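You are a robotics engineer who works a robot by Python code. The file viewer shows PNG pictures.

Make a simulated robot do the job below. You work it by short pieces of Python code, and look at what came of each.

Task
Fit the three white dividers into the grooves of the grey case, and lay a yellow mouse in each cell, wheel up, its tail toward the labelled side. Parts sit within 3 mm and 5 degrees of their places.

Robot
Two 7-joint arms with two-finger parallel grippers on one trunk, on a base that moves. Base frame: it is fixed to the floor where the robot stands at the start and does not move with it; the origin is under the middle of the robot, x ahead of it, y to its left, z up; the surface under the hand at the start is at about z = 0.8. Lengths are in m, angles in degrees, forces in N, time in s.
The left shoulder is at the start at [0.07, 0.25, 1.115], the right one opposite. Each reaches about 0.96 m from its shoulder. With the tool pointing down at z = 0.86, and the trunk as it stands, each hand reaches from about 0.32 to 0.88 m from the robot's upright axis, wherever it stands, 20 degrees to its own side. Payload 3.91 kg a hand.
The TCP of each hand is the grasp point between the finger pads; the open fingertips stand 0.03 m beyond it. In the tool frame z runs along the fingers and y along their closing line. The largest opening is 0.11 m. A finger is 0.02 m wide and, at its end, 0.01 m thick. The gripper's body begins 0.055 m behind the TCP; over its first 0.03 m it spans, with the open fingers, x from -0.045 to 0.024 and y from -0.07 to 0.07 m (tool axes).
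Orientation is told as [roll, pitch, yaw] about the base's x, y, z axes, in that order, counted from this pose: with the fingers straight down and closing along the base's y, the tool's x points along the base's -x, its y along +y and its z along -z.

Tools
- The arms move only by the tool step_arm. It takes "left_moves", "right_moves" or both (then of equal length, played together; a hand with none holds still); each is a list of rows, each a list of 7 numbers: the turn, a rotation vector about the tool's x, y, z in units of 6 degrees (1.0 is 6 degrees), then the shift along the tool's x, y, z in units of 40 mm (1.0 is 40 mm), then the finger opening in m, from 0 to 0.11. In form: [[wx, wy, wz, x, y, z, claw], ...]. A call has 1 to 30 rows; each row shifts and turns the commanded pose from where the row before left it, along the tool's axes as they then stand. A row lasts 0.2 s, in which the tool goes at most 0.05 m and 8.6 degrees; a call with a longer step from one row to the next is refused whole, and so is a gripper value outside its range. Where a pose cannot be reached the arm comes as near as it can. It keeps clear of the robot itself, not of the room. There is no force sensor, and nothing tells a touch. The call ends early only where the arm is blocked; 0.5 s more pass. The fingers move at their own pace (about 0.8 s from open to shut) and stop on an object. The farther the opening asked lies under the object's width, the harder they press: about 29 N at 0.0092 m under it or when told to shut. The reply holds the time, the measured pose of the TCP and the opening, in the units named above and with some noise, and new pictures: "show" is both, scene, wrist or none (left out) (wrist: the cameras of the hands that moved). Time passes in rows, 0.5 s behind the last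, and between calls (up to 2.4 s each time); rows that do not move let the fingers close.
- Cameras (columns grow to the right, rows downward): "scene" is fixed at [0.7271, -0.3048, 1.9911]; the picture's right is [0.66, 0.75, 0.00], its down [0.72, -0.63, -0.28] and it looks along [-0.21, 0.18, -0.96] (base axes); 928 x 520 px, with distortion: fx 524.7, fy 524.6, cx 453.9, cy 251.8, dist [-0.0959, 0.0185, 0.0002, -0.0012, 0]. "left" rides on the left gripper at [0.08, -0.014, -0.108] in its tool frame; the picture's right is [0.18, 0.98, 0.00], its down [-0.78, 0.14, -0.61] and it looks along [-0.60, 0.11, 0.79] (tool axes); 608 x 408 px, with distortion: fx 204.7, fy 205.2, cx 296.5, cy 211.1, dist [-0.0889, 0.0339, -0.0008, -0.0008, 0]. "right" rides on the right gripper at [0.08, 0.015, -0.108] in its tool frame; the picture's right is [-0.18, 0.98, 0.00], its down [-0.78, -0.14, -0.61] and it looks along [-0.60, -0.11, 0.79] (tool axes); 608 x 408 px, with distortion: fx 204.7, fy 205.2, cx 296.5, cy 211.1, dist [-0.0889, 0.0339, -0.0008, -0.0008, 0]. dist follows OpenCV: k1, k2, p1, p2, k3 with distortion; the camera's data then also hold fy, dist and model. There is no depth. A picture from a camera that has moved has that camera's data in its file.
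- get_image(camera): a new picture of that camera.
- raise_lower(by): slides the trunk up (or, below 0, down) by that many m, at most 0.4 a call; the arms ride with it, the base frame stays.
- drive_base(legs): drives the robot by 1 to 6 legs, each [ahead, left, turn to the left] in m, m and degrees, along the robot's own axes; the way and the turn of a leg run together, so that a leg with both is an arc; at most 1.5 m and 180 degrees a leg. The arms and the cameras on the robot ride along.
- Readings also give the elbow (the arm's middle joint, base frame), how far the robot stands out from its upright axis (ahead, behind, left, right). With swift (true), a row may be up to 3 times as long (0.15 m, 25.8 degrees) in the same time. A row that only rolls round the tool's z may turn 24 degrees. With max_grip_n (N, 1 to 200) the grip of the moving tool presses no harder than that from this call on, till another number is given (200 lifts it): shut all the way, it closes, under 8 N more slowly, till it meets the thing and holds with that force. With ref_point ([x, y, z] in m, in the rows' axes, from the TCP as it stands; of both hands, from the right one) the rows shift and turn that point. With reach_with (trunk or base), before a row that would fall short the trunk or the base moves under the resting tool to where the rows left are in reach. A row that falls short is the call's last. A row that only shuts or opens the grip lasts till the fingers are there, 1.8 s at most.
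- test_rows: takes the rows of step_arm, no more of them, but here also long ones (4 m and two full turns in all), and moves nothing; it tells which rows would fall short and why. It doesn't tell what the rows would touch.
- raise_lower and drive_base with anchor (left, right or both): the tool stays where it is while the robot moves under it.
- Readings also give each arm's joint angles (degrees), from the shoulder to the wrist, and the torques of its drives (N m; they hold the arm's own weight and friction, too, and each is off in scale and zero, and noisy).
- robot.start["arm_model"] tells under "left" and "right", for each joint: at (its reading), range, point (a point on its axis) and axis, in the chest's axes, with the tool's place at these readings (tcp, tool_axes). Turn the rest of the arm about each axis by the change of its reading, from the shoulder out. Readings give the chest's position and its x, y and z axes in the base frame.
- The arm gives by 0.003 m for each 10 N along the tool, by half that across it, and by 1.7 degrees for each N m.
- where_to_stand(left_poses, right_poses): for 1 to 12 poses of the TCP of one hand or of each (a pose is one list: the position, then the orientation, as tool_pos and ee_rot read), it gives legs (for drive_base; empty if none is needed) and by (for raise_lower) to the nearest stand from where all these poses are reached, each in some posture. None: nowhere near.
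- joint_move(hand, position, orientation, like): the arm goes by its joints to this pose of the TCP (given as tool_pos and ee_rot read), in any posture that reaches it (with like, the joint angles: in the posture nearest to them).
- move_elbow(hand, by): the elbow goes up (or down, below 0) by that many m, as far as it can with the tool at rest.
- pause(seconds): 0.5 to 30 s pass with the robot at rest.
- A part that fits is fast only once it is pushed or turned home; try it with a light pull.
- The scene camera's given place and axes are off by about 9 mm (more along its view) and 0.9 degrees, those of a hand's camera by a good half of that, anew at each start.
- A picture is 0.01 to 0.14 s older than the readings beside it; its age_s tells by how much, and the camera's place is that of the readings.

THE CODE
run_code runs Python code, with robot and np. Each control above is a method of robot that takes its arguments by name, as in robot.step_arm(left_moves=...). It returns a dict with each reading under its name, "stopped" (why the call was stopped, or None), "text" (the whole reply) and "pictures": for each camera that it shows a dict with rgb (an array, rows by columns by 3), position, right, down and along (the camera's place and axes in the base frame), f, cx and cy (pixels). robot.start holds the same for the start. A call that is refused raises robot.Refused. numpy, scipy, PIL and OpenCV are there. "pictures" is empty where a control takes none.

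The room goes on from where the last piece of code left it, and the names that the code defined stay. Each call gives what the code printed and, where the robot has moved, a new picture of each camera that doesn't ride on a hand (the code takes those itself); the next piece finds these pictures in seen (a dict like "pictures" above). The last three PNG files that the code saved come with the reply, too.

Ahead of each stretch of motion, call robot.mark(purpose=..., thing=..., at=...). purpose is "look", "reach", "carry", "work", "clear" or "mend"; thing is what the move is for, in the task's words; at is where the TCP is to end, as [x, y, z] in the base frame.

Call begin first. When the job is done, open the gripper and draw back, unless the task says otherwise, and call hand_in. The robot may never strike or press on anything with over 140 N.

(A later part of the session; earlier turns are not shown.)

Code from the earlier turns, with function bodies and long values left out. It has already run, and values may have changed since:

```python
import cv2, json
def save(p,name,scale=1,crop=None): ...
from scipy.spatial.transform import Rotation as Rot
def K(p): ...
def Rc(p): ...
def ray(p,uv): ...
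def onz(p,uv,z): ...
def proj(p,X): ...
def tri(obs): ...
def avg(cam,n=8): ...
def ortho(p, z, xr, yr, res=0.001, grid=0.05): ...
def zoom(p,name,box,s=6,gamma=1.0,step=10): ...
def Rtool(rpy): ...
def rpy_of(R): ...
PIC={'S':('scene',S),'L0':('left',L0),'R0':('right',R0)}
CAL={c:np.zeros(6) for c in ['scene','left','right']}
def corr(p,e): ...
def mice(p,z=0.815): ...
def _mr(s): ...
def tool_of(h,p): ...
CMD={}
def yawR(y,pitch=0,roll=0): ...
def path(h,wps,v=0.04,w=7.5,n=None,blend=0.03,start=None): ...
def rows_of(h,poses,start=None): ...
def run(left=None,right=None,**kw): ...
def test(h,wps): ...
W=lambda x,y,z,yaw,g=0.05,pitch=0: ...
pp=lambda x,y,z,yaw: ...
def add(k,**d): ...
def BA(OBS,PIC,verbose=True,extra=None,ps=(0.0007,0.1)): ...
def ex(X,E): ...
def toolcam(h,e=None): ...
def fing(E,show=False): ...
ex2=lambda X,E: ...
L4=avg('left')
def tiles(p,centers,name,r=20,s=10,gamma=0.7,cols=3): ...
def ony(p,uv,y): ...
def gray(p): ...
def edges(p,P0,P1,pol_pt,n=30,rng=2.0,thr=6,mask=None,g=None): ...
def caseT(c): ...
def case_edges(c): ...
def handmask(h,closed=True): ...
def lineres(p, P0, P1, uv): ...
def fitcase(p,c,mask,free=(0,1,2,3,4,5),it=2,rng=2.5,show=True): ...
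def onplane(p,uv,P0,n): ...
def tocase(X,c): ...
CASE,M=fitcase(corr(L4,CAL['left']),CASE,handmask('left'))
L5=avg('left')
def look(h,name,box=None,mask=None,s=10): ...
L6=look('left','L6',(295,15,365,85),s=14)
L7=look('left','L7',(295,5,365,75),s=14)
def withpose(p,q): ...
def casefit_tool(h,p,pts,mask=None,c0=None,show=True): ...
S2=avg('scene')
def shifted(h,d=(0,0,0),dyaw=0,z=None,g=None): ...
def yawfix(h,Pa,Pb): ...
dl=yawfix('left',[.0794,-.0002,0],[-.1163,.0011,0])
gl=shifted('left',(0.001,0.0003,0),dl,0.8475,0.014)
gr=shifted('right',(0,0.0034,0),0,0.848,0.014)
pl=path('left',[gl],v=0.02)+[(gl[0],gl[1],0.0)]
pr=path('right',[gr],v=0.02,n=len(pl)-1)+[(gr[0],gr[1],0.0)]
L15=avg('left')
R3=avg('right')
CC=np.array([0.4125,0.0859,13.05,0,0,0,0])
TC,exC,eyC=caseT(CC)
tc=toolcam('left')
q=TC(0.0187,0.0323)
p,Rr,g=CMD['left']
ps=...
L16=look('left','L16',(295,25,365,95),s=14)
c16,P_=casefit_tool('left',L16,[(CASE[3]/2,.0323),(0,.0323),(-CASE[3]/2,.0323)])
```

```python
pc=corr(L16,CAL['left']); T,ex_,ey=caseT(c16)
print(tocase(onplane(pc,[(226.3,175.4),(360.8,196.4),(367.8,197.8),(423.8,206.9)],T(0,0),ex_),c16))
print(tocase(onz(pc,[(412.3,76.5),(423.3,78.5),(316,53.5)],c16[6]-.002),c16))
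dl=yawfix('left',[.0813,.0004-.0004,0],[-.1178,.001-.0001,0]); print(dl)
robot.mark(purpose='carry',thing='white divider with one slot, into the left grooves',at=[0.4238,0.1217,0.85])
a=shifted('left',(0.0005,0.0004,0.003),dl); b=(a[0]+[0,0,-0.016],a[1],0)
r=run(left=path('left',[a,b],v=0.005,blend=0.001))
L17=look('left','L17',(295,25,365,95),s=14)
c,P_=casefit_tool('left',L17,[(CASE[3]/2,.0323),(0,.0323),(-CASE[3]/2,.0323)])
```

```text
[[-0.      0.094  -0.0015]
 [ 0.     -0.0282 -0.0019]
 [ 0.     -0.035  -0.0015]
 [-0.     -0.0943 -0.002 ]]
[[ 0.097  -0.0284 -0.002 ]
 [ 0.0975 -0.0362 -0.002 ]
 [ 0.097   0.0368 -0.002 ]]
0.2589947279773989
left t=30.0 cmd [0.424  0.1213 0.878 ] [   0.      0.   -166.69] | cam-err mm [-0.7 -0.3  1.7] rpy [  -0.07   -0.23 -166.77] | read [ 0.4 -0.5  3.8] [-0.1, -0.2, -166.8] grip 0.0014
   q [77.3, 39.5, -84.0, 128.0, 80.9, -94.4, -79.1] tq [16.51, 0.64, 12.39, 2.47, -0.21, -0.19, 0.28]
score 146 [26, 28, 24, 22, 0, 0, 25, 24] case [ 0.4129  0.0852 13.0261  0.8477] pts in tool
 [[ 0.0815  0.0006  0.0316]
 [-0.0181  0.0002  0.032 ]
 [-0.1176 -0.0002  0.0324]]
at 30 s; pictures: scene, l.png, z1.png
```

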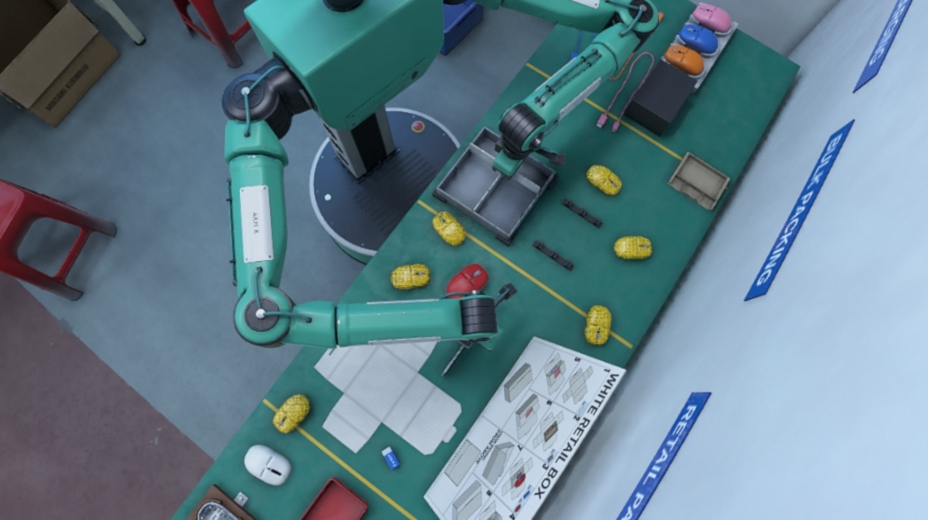

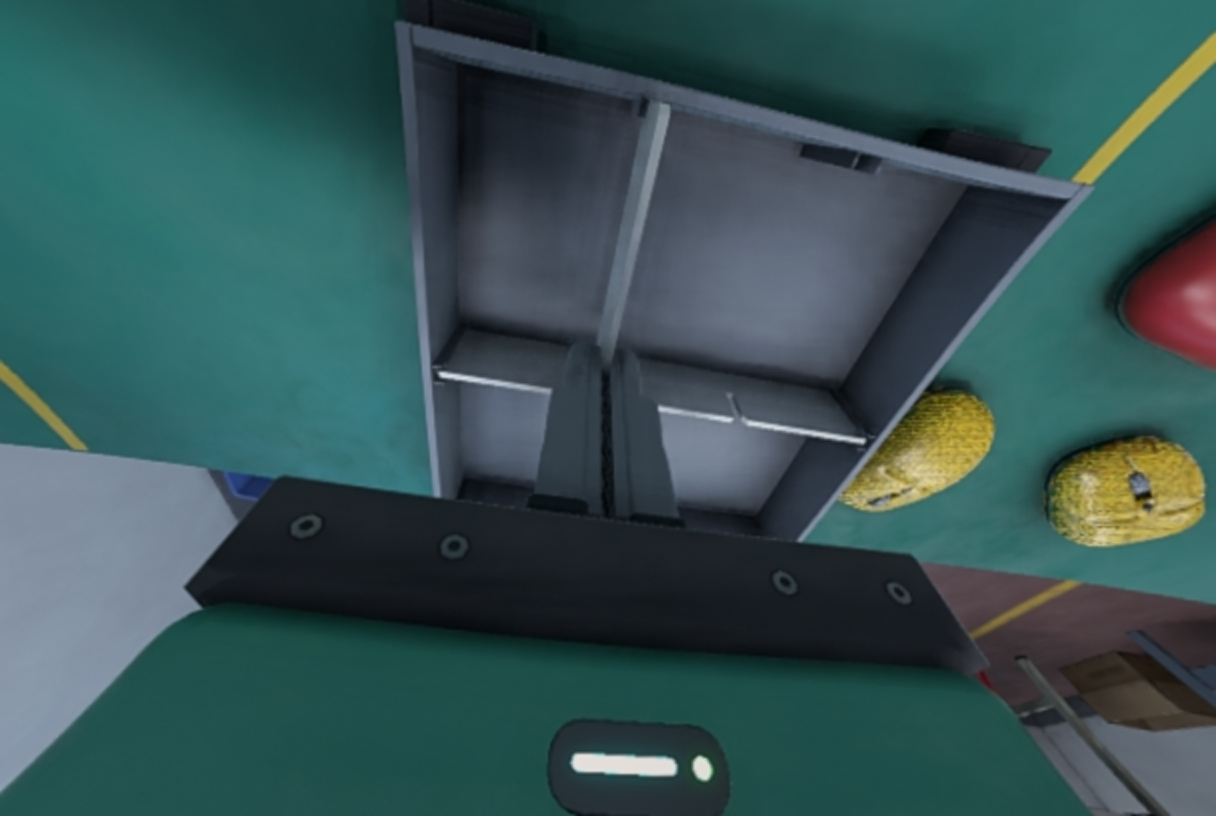

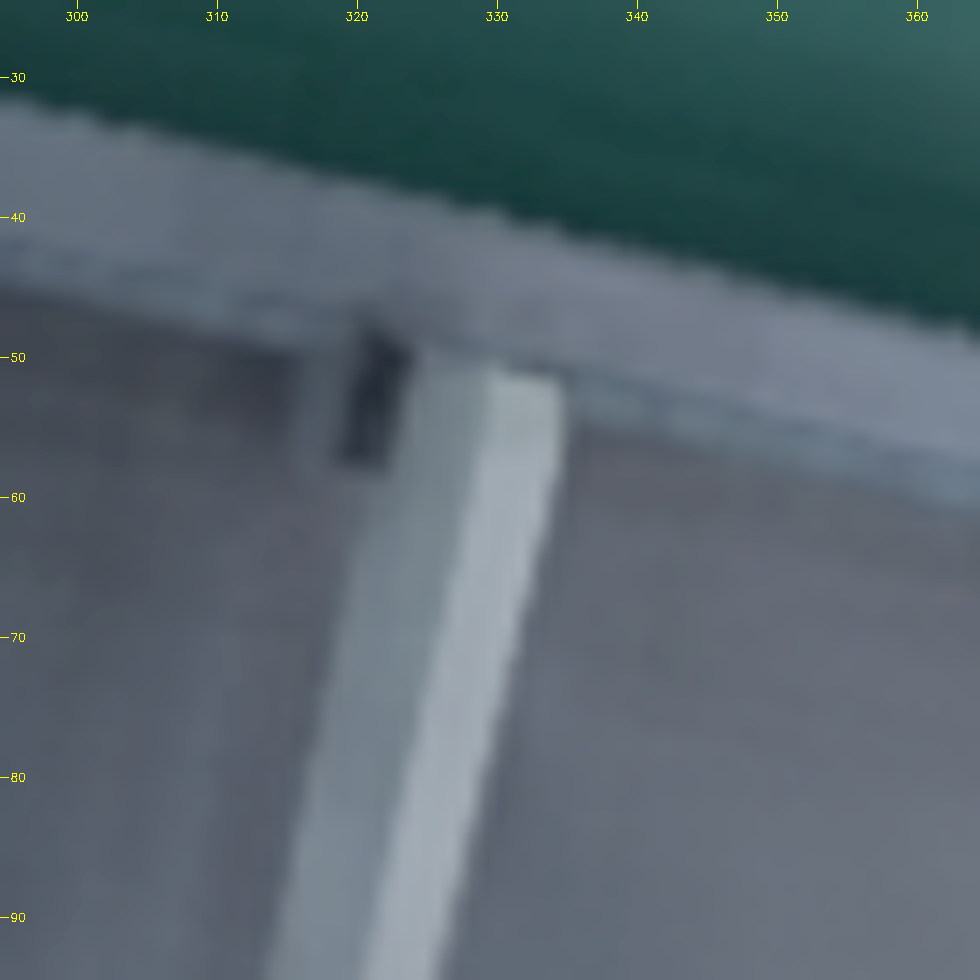

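```python
robot.mark(purpose='work',thing='press the left white divider home',at=[0.424,0.1213,0.8505])
r=run(left=path('left',[shifted('left',z=0.8455)],v=0.007))
L18=look('left','L18',(295,25,365,95),s=14)
c,P_=casefit_tool('left',L18,[(CASE[3]/2,.0323),(0,.0323),(-CASE[3]/2,.0323)])
```

```text
left t=31.7 cmd [0.424  0.1213 0.8455] [   0.      0.   -166.69] | cam-err mm [0.  0.1 7.9] rpy [  -0.16   -0.17 -166.64] | read [0.4 0.4 8.2] [-0.1, -0.1, -166.7] grip 0.0014
   q [75.5, 39.6, -86.6, 127.1, 77.5, -92.1, -79.8] tq [11.51, 0.5, 5.79, 1.77, -0.34, 0.35, 0.15]
score 119 [27, 25, 18, 17, 0, 0, 20, 19] case [ 0.4131  0.0861 13.1737  0.8476] pts in tool
 [[ 0.0809 -0.0001  0.0056]
 [-0.0186 -0.0004  0.0059]
 [-0.1182 -0.0008  0.0062]]
at 32 s; pictures: scene, l.png, z1.png
```

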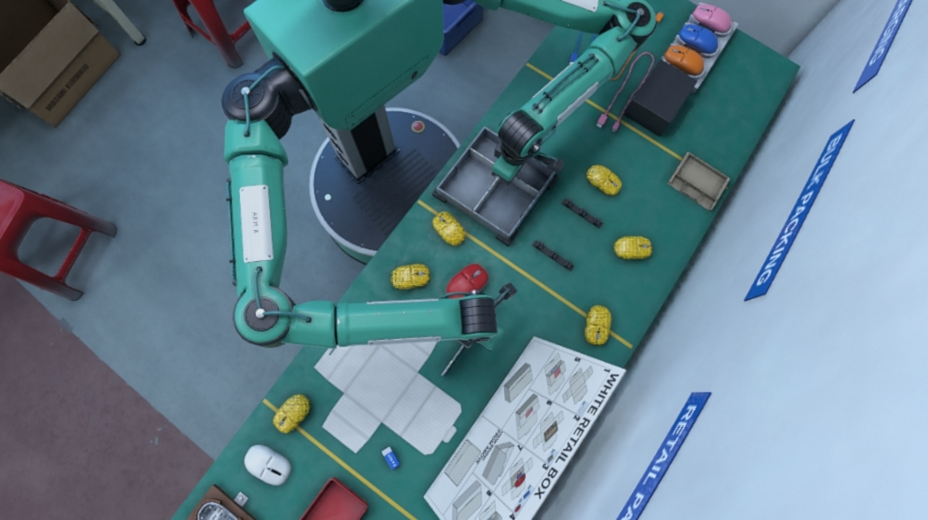

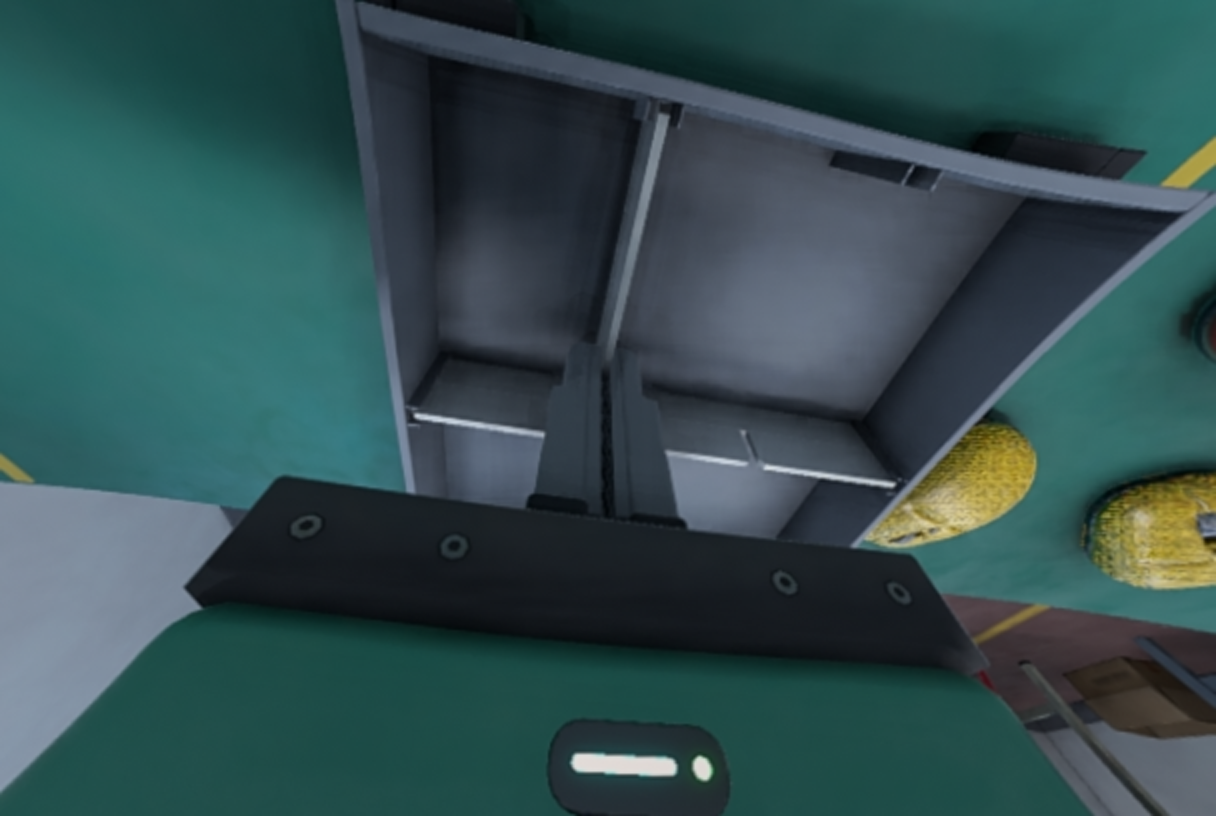

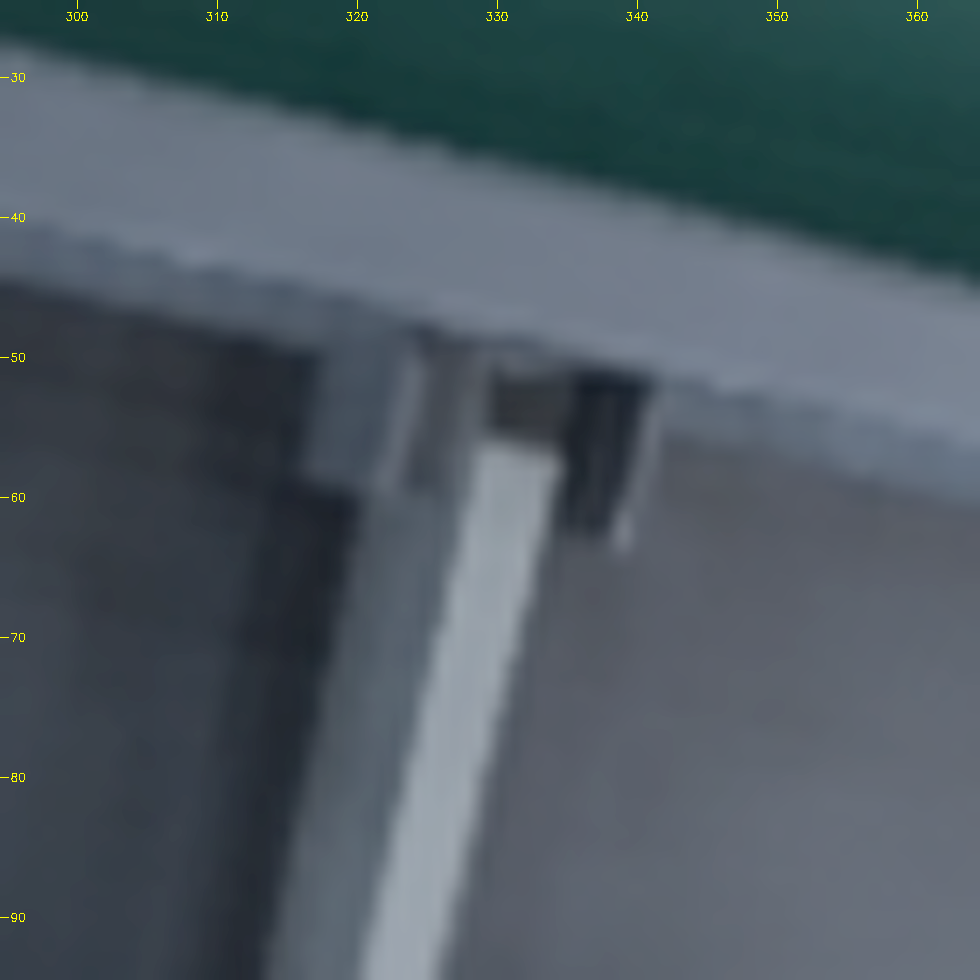

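```python
robot.mark(purpose='clear',thing='left white divider',at=[0.424,0.1213,0.90])
a=shifted('left',z=0.8505)
ps=[a,(a[0],a[1],0.012),(a[0],a[1],0.03)]
ps+=path('left',[shifted('left',z=0.90,g=0.045)],v=0.025,start=ps[-1])
r=run(left=ps)
L19=look('left','L19',(215,30,440,270),s=5)
c19,P_=casefit_tool('left',L19,[(CASE[3]/2,.0323),(0,.0323),(-CASE[3]/2,.0323)])
```

```text
left t=34.2 cmd [0.424  0.1213 0.9   ] [   0.      0.   -166.69] | cam-err mm [-0.7 -0.5  3.8] rpy [   0.03   -0.25 -166.68] | read [-0.9  1.1  4.1] [0.0, -0.2, -166.8] grip 0.045
   q [79.8, 39.6, -82.5, 128.3, 84.4, -95.6, -78.9] tq [16.37, 1.11, 12.68, 1.99, -0.12, -0.13, 0.15]
score 126 [19, 27, 23, 23, 0, 0, 29, 12] case [ 0.4124  0.0846 13.1396  0.8487] pts in tool
 [[ 0.081   0.0007  0.0547]
 [-0.0185  0.0004  0.0551]
 [-0.1181  0.0001  0.0556]]
at 34 s; pictures: scene, l.png, z1.png
```

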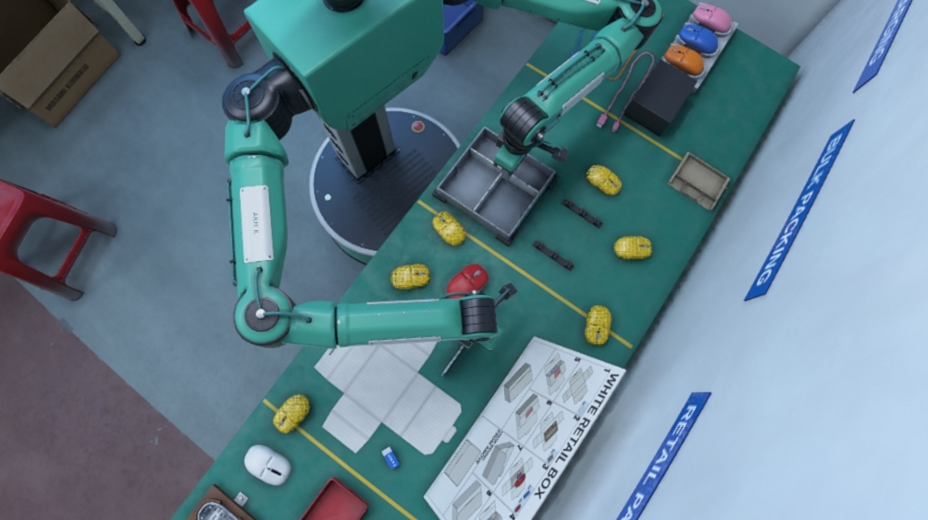

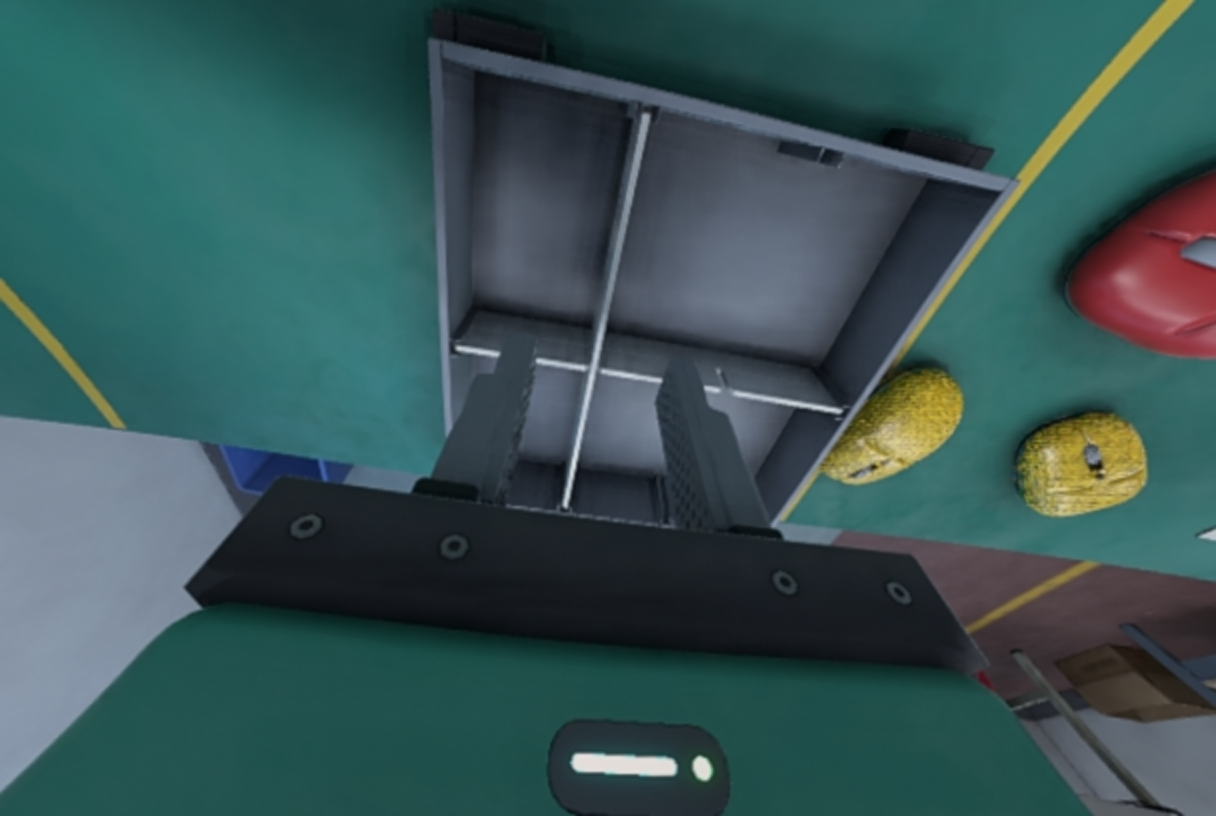

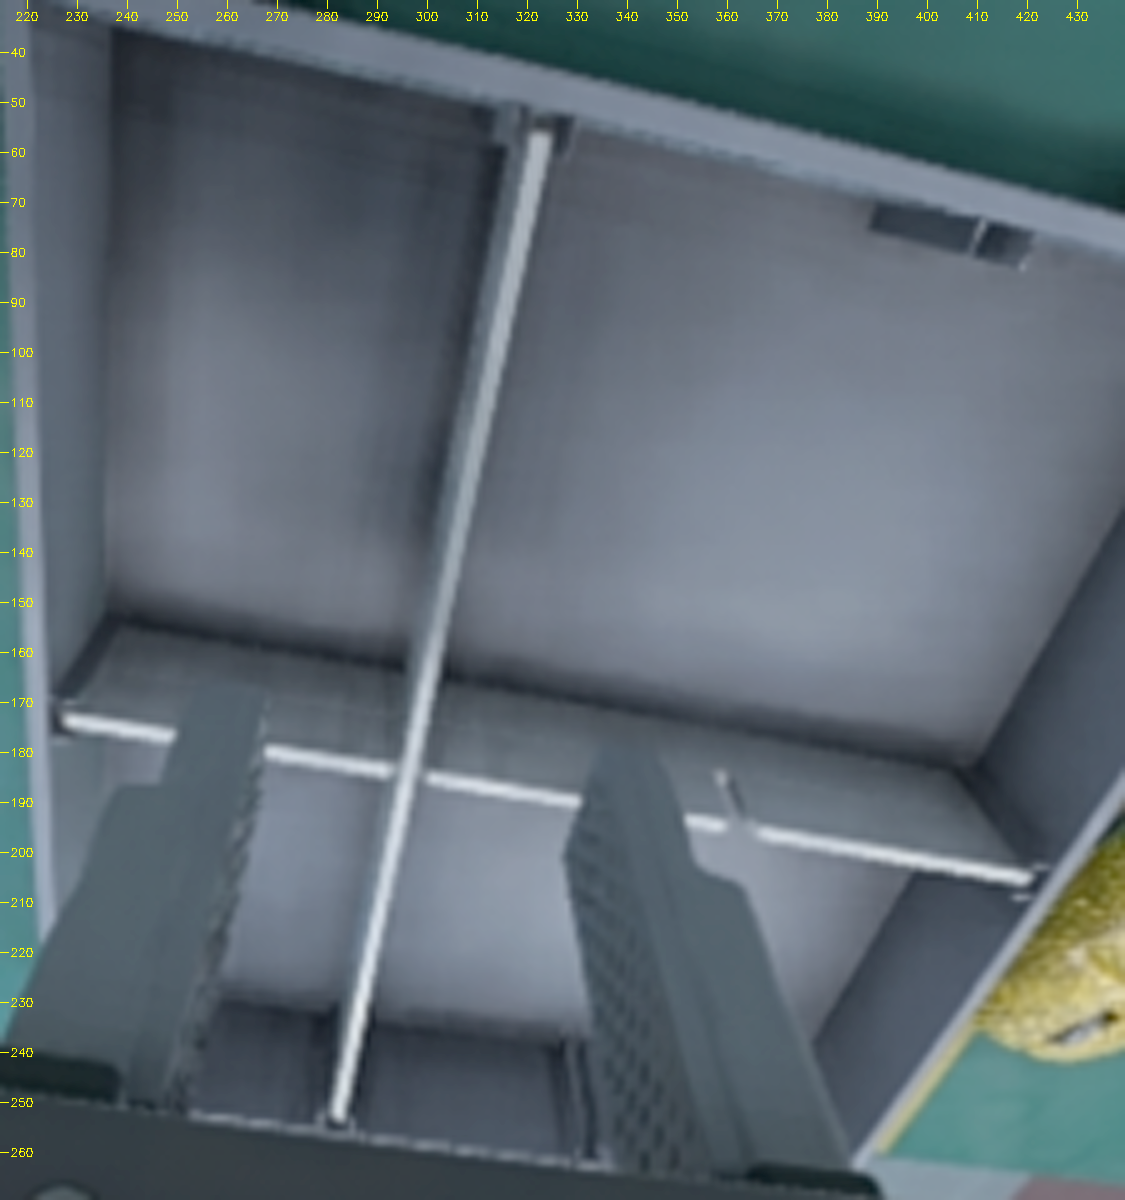

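```python
mice(corr(S2,CAL['scene']),0.818)
q=TC(-0.062,-0.06)
p,Rr,g=CMD['right']
pr=path('right',[(np.r_[p[:2],0.885],Rr,0),W(p[0]-.02,p[1]+.01,.925,-70,0),W(q[0],q[1],.925,10,0)],v=0.035,blend=0.02)
pl=path('left',[W(.575,.298,.905,-169,0.08)],v=0.035)
print(len(pl),len(pr),test('right',pr))
robot.mark(purpose='carry',thing='last white divider, to the right grooves',at=[0.400,0.050,0.852])
r=run(left=pl,right=pr)
R4=look('right','R4'); L20=avg('left'); PIC['L20']=('left',L20); save(L20,'z1.png',2); S3=avg('scene')
```

```text
[292. 412.] 511.4 -605.8 ang -85.3 L 76.6 W 58.4
[598. 325.] 817.5 27.9 ang -54.6 L 87.2 W 56.4
[408. 277.] 447.9 -221.8 ang 45.3 L 81.6 W 55.9
[633. 247.] 744.6 220.5 ang 51.7 L 86.7 W 52.2
[449. 228.] 421.9 -72.3 ang -0.1 L 90.1 W 53.5
[604. 179.] 578.8 293.0 ang 10.3 L 87.3 W 57.9
9 15 every row is in reach
left t=38.3 cmd [0.575 0.298 0.905] [   0.    0. -169.] | cam-err mm [-1.2 -0.1  2.1] rpy [  -0.06   -0.37 -169.03] | read [-0.8  1.   1.7] [0.0, -0.4, -169.1] grip 0.0805
   q [81.1, 54.7, -80.8, 104.7, 85.6, -93.2, -119.7] tq [16.89, 1.02, 14.21, 2.35, -0.27, -0.05, 0.22]
right t=38.3 cmd [0.3656 0.0134 0.925 ] [ 0.  0. 10.] | cam-err mm [-0.8  0.8  0.9] rpy [-0.14  0.14 10.17] | read [-1.5  0.1  3. ] [0.0, 0.2, 10.2] grip 0.0013
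   q [92.6, 16.3, -91.7, 125.0, -88.5, 87.9, -81.6] tq [18.16, 0.55, 9.02, 0.97, -0.23, 0.11, -0.19]
at 38 s; pictures: scene, l.png, z1.png
```

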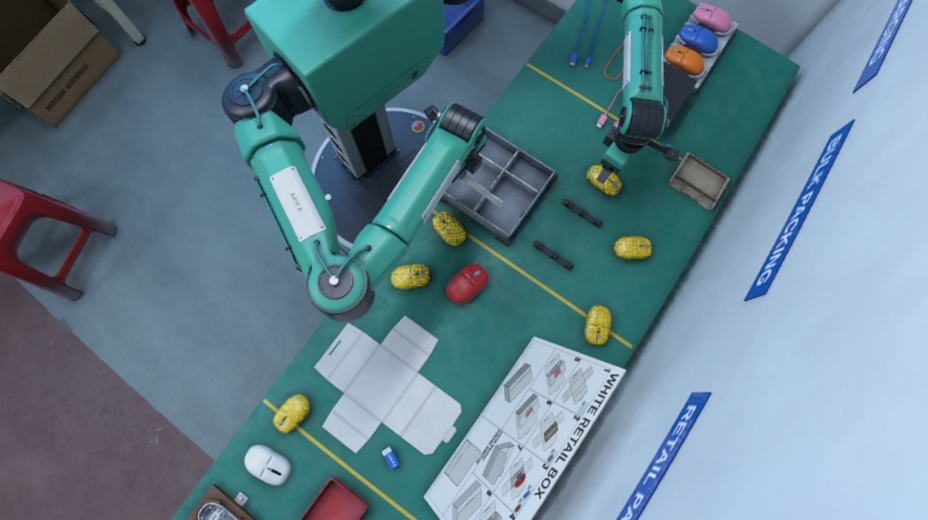

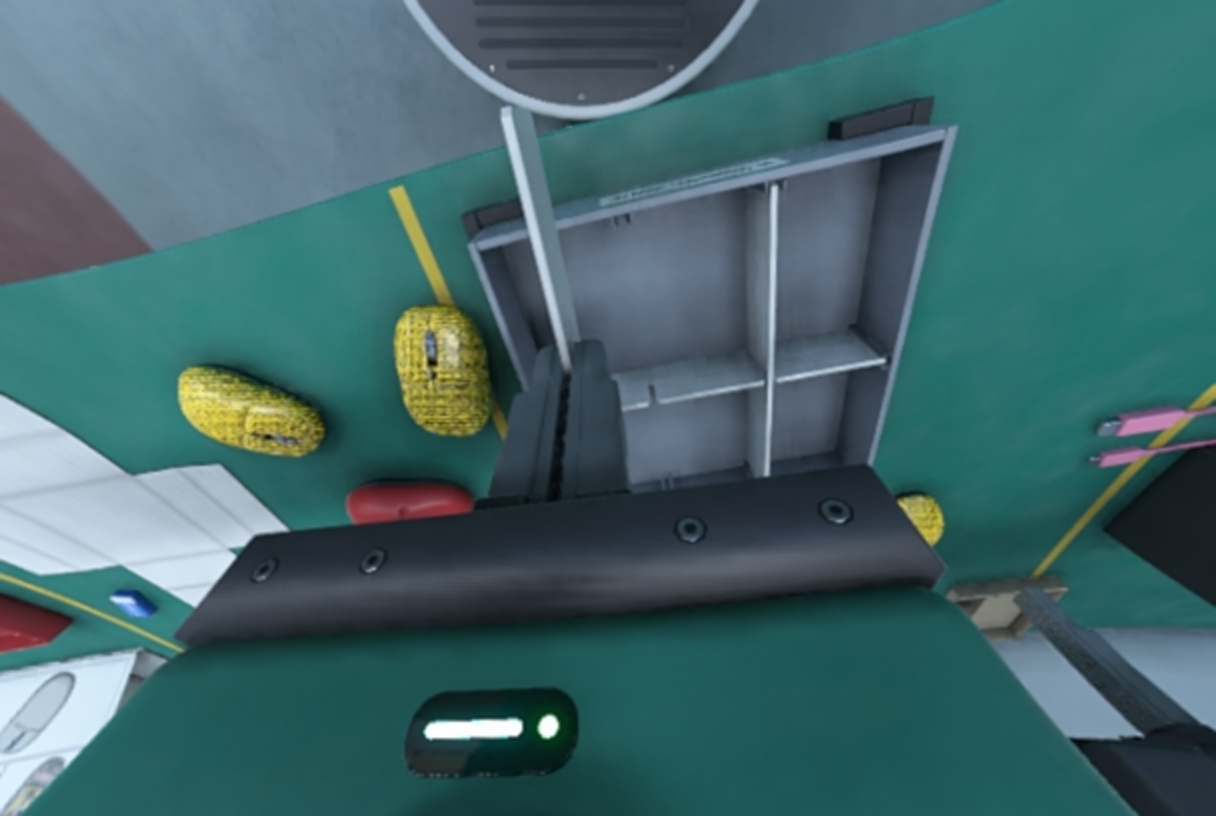

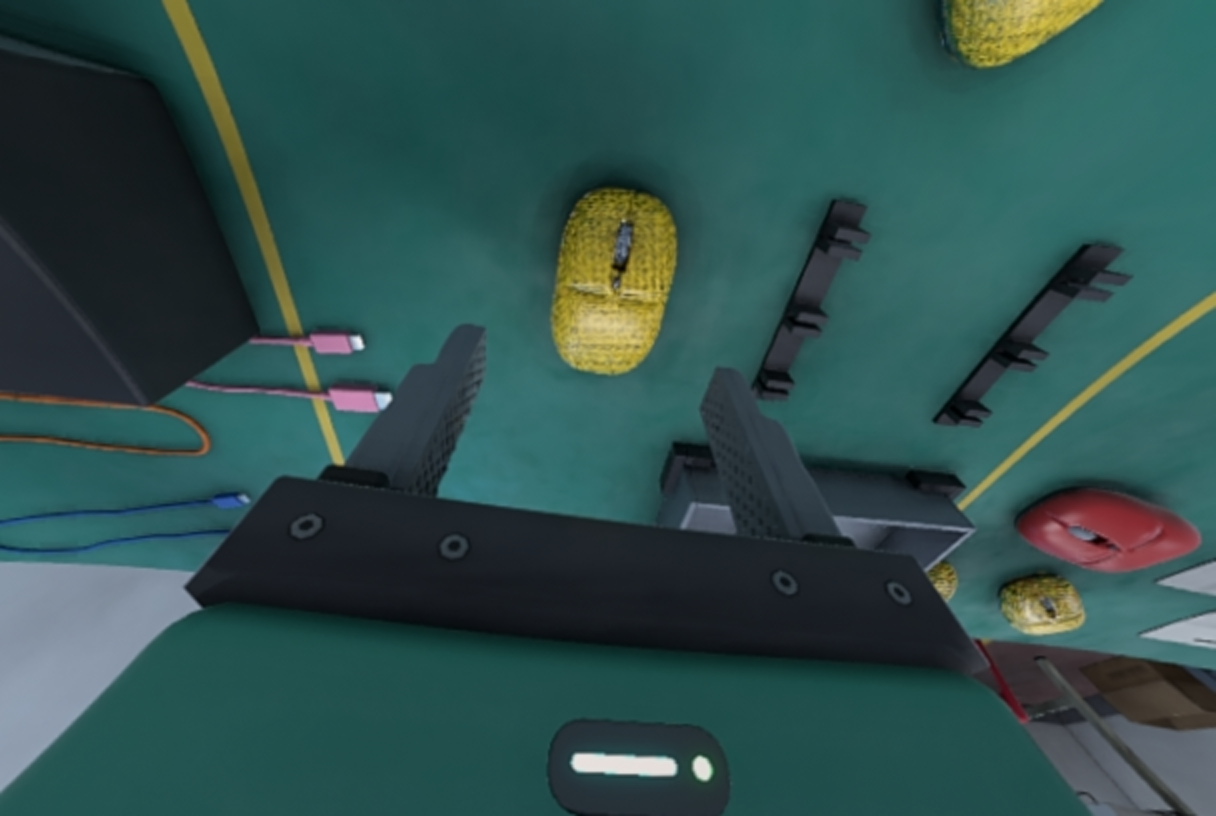

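```python
def handmask(h,closed=True):
    m=np.zeros((408,608),np.uint8)
    if h=='left':
        cv2.fillPoly(m,[np.array([(85,295),(135,233),(470,272),(608,408),(0,408)])],1)
        cv2.fillPoly(m,[np.array([(255,260),(280,165),(295,165),(320,30),(345,30),(325,170),(350,270)])],1)
    else:
        cv2.fillPoly(m,[np.array([(80,320),(125,262),(440,225),(480,280),(608,408),(0,408)])],1)
        cv2.fillPoly(m,[np.array([(235,260),(262,170),(272,165),(243,45),(272,45),(296,163),(308,165),(320,250)])],1)
    return m
GR=[(-CASE[3]/2,-.0323),(0,-.0323),(CASE[3]/2,-.0323)]
cR4,P_=casefit_tool('right',R4,GR)
pc=corr(R4,CAL['right']); c_,M=fitcase(pc,cR4,handmask('right'),free=(0,1,2,6))
def overlay(p,segs,name,box,s=4,gamma=0.8,pts=None):
    a=zoom(p,None,box,s,gamma,20)
    for P0,P1 in segs:
        uv=proj(p,np.linspace(P0,P1,30)); uv=(uv-box[:2]+.5)*s
        for u in uv:
            if np.isfinite(u).all(): cv2.circle(a,(int(u[0]),int(u[1])),1,(255,0,0),-1)
    save(a,name)
overlay(pc,[e[:2] for e in case_edges(c_)],'z1.png',(220,40,500,250),5)
tc=toolcam('right')
def held(h,p,x0=0.02,x1=0.072,z=0.009):
    tc=withpose(p,toolcam(h)); out=[]
    for s in(-1,1):
        m=edges(tc,[x0,s*.0013,z],[x1,s*.0013,z],[0,-s,0],n=25,rng=2.2,thr=3)
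        Pn=onz(tc,m[:,1:],z); k=np.polyfit(Pn[:,0],Pn[:,1],1); out.append(k)
        print(h,s,len(m),'y at x=0 %.2f mm, slope %.2f deg'%(k[1]*1000,np.degrees(k[0])))
    return np.mean(out,0)
held('right',R4); held('left',L16); held('left',L4,0.027)
print(onz(tc,[(250.2,53.5),(255.3,52.3)],0.011))
zoom(R4,'z2.png',(235,35,295,95),14,0.8)
```

```text
score 121 [0, 0, 25, 25, 26, 27, 8, 10] case [ 0.4125  0.0854 13.1352  0.8465] pts in tool
 [[ 0.0381  0.0245  0.0795]
 [-0.0613  0.0296  0.0793]
 [-0.1607  0.0348  0.079 ]]
n [0, 0, 25, 25, 26, 27, 8, 10] mean [None, None, 0.09, -0.09, -0.1, 0.09, -0.01, 0.04] rms 0.15
right -1 25 y at x=0 -1.87 mm, slope 0.16 deg
right 1 25 y at x=0 0.87 mm, slope 0.07 deg
left -1 25 y at x=0 -0.51 mm, slope -0.39 deg
left 1 25 y at x=0 1.31 mm, slope 0.16 deg
left -1 25 y at x=0 -0.98 mm, slope 0.09 deg
left 1 25 y at x=0 1.49 mm, slope 0.21 deg
[[ 0.0791 -0.0013  0.011 ]
 [ 0.0791  0.0012  0.011 ]]
at 38 s; pictures: z1.png, z2.png
```

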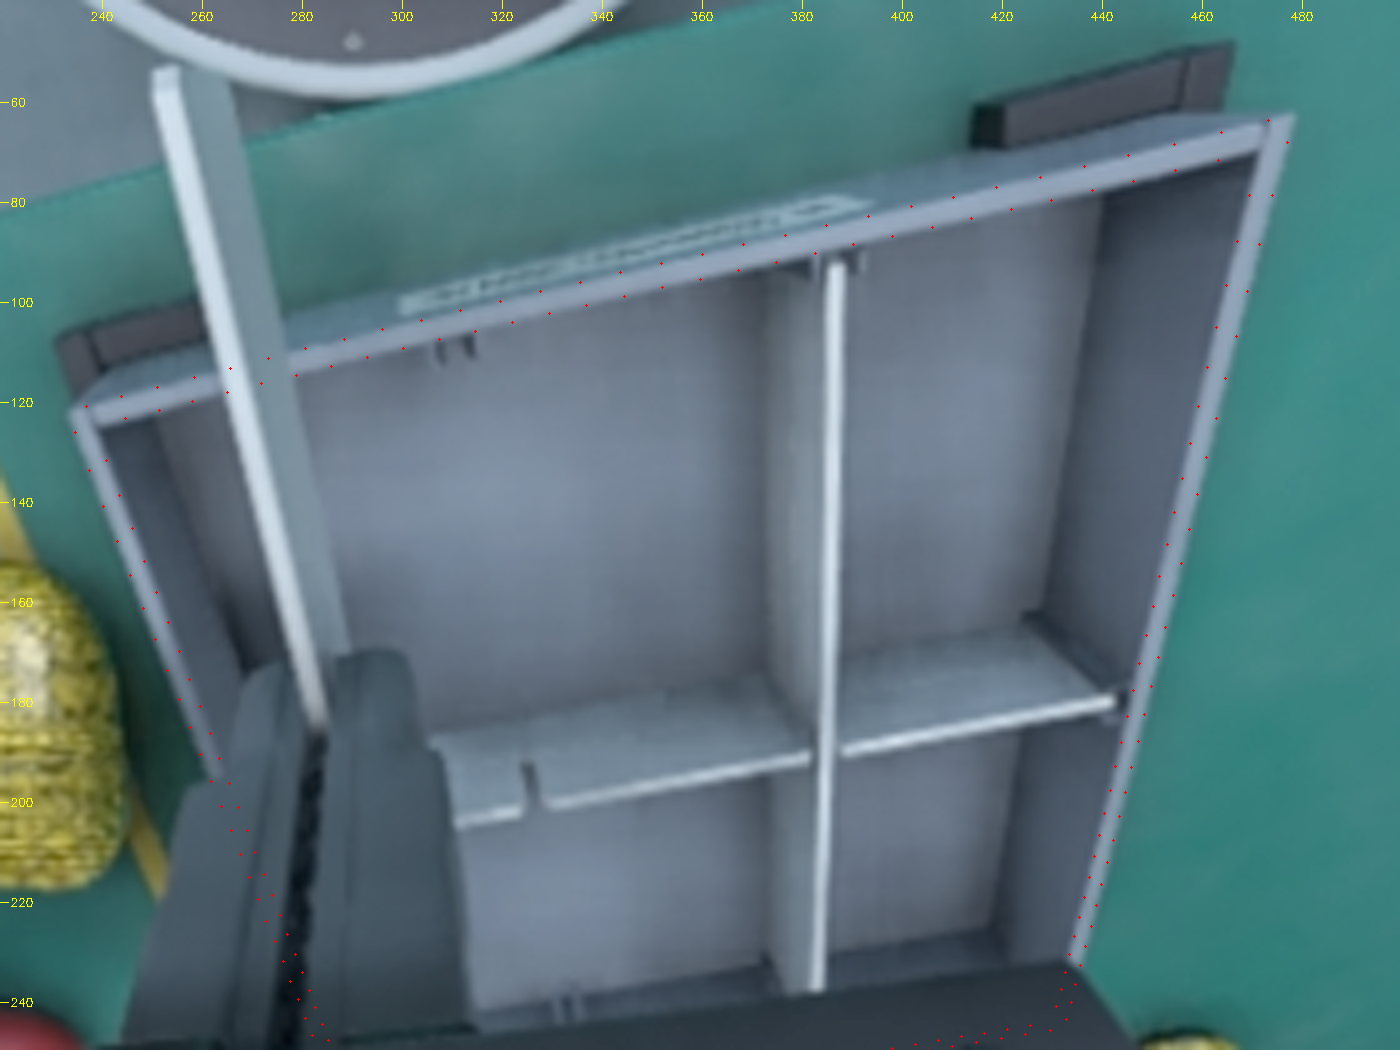

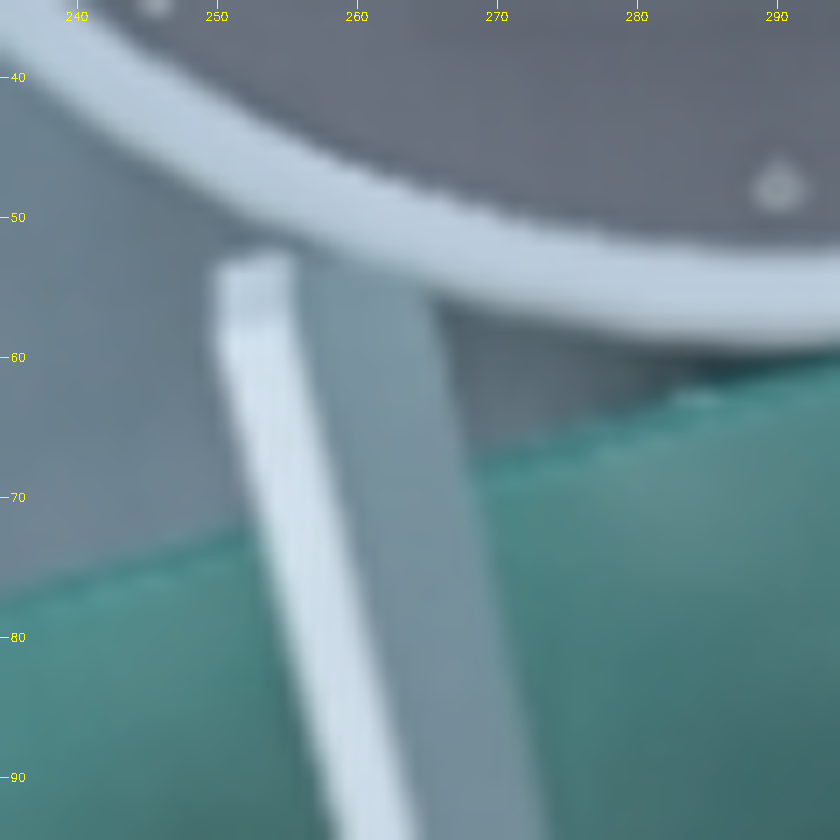

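```python
def align(h,meas,want,dz=0,g=None):
    """meas/want: two points (tool frame now / tool frame wished). Returns the new commanded pose."""
    p,Rr,g0=CMD[h]; Mw=p+np.array(meas)@Rr.T; Ww=np.array(want,float)@Rr.T
    a=Mw[0]-Mw[-1]; b=Ww[0]-Ww[-1]; dy=np.arctan2(b[0]*a[1]-b[1]*a[0],b[:2]@a[:2])
    Z=Rot.from_euler('z',dy).as_matrix(); q=(Mw[0]+Mw[-1])/2-Z@(Ww[0]+Ww[-1])/2; q[2]=p[2]+dz
    print('turn %.2f shift'%np.degrees(dy),((q-p)*1000).round(1))
    return (q,Z@Rr,g0 if g is None else g)
WANT=[(0.0801,-0.0003,0),(0.0801-CASE[3],-0.0007,0)]
a=align('right',P_,WANT,dz=-(0.0793-0.051))
robot.mark(purpose='carry',thing='last white divider, into the right grooves',at=[round(a[0][0],4),round(a[0][1],4),0.852])
r=run(right=path('right',[(a[0]+[0,0,.012],a[1],0),a],v=0.02,blend=0.01))
R5=look('right','R5',(230,25,300,95),s=14)
c,P_=casefit_tool('right',R5,GR)
```

```text
turn 3.08 shift [ 36.2  35.9 -28.3]
right t=40.4 cmd [0.4018 0.0493 0.8967] [ 0.    0.   13.08] | cam-err mm [-0.8 -1.6  1.8] rpy [-0.09  0.15 12.69] | read [-1.6 -1.2  2.2] [0.0, 0.2, 12.9] grip 0.0013
   q [90.0, 12.4, -94.1, 116.1, -91.8, 86.4, -89.0] tq [19.45, 0.73, 9.51, 1.53, -0.15, 0.03, -0.24]
score 143 [0, 0, 26, 24, 26, 23, 22, 22] case [ 0.4122  0.0852 13.0587  0.848 ] pts in tool
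 [[ 0.0801  0.0012  0.0507]
 [-0.0195  0.0019  0.0504]
 [-0.119   0.0025  0.0502]]
at 40 s; pictures: scene, l.png, z1.png
```

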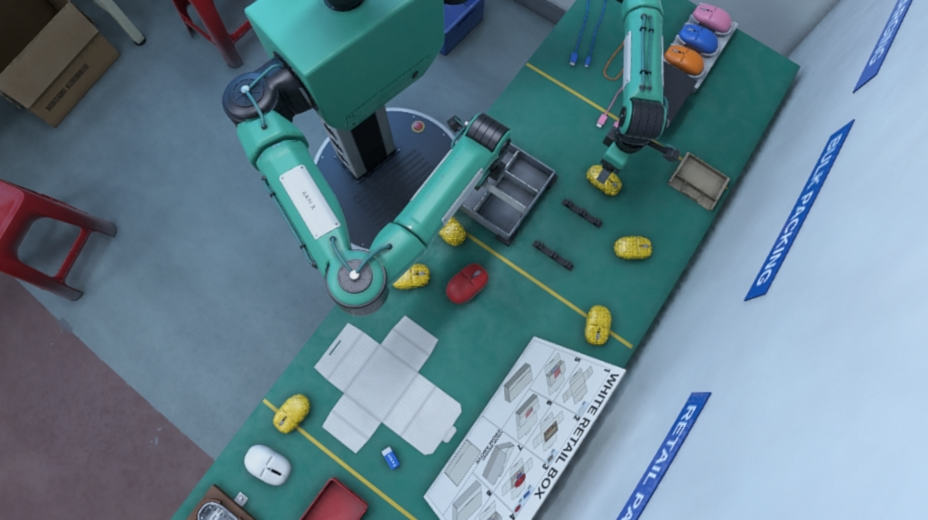

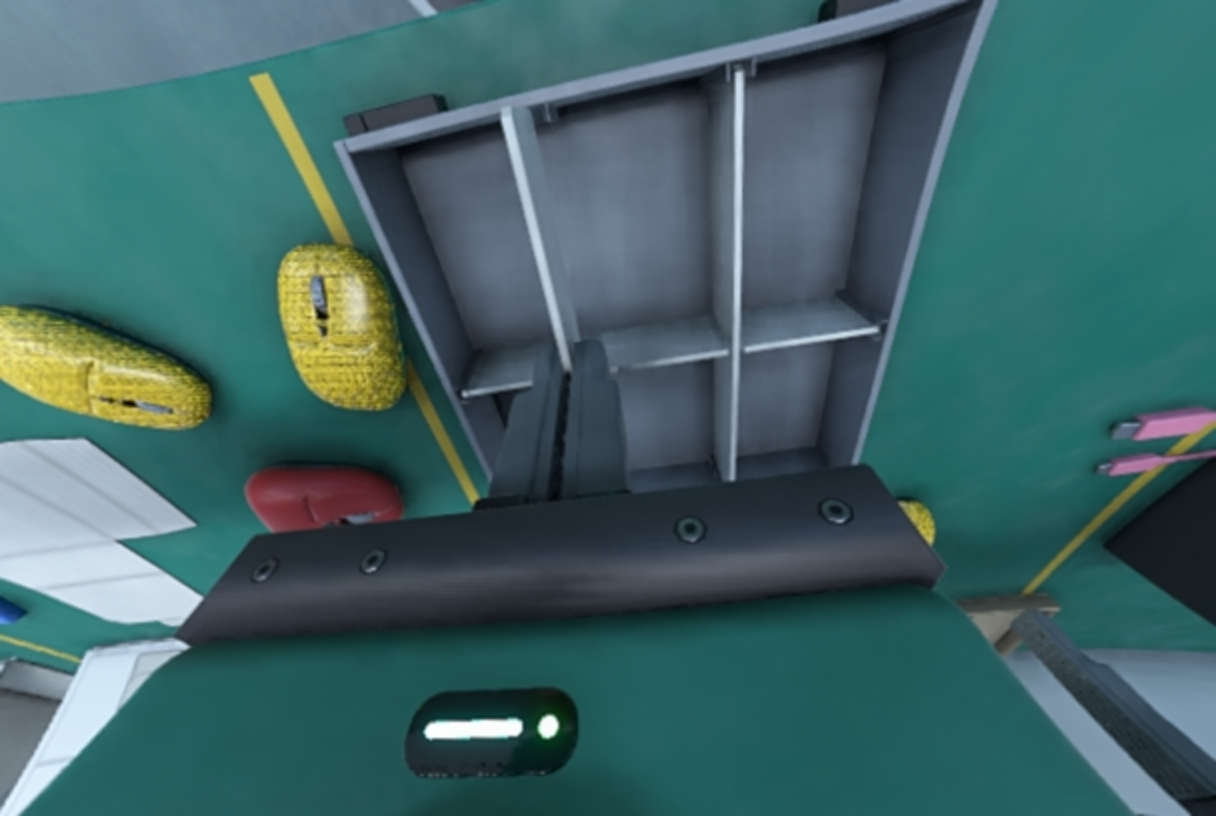

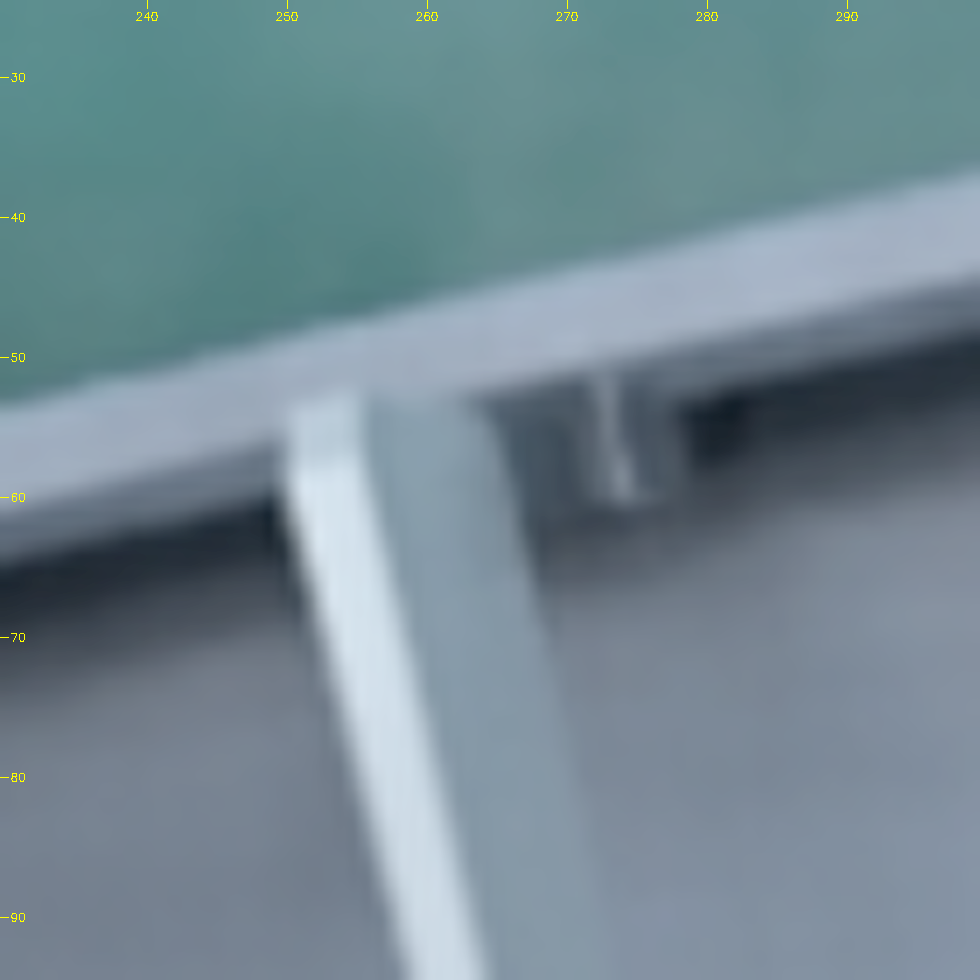

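```python
a=align('right',P_,WANT,dz=-0.004)
r=run(right=path('right',[a],v=0.005))
R6=look('right','R6',(230,25,300,95),s=14)
c,P_=casefit_tool('right',R6,GR)
```

```text
turn 0.48 shift [-0.5  2.2 -4. ]
right t=41.3 cmd [0.4014 0.0515 0.8927] [ 0.    0.   13.56] | cam-err mm [-1.5 -1.6  1.6] rpy [-0.06  0.17 13.31] | read [-1.4  0.1  2.4] [-0.1, 0.2, 13.3] grip 0.0013
   q [89.7, 11.9, -94.3, 115.7, -92.1, 86.3, -89.4] tq [18.7, -0.7, 9.53, 0.84, -0.19, 0.15, -0.23]
score 145 [0, 0, 25, 24, 26, 24, 23, 23] case [ 0.4118  0.0844 13.1624  0.8474] pts in tool
 [[ 0.0799 -0.0012  0.0471]
 [-0.0196 -0.0014  0.0468]
 [-0.1191 -0.0017  0.0465]]
at 41 s; pictures: scene, l.png, z1.png
```

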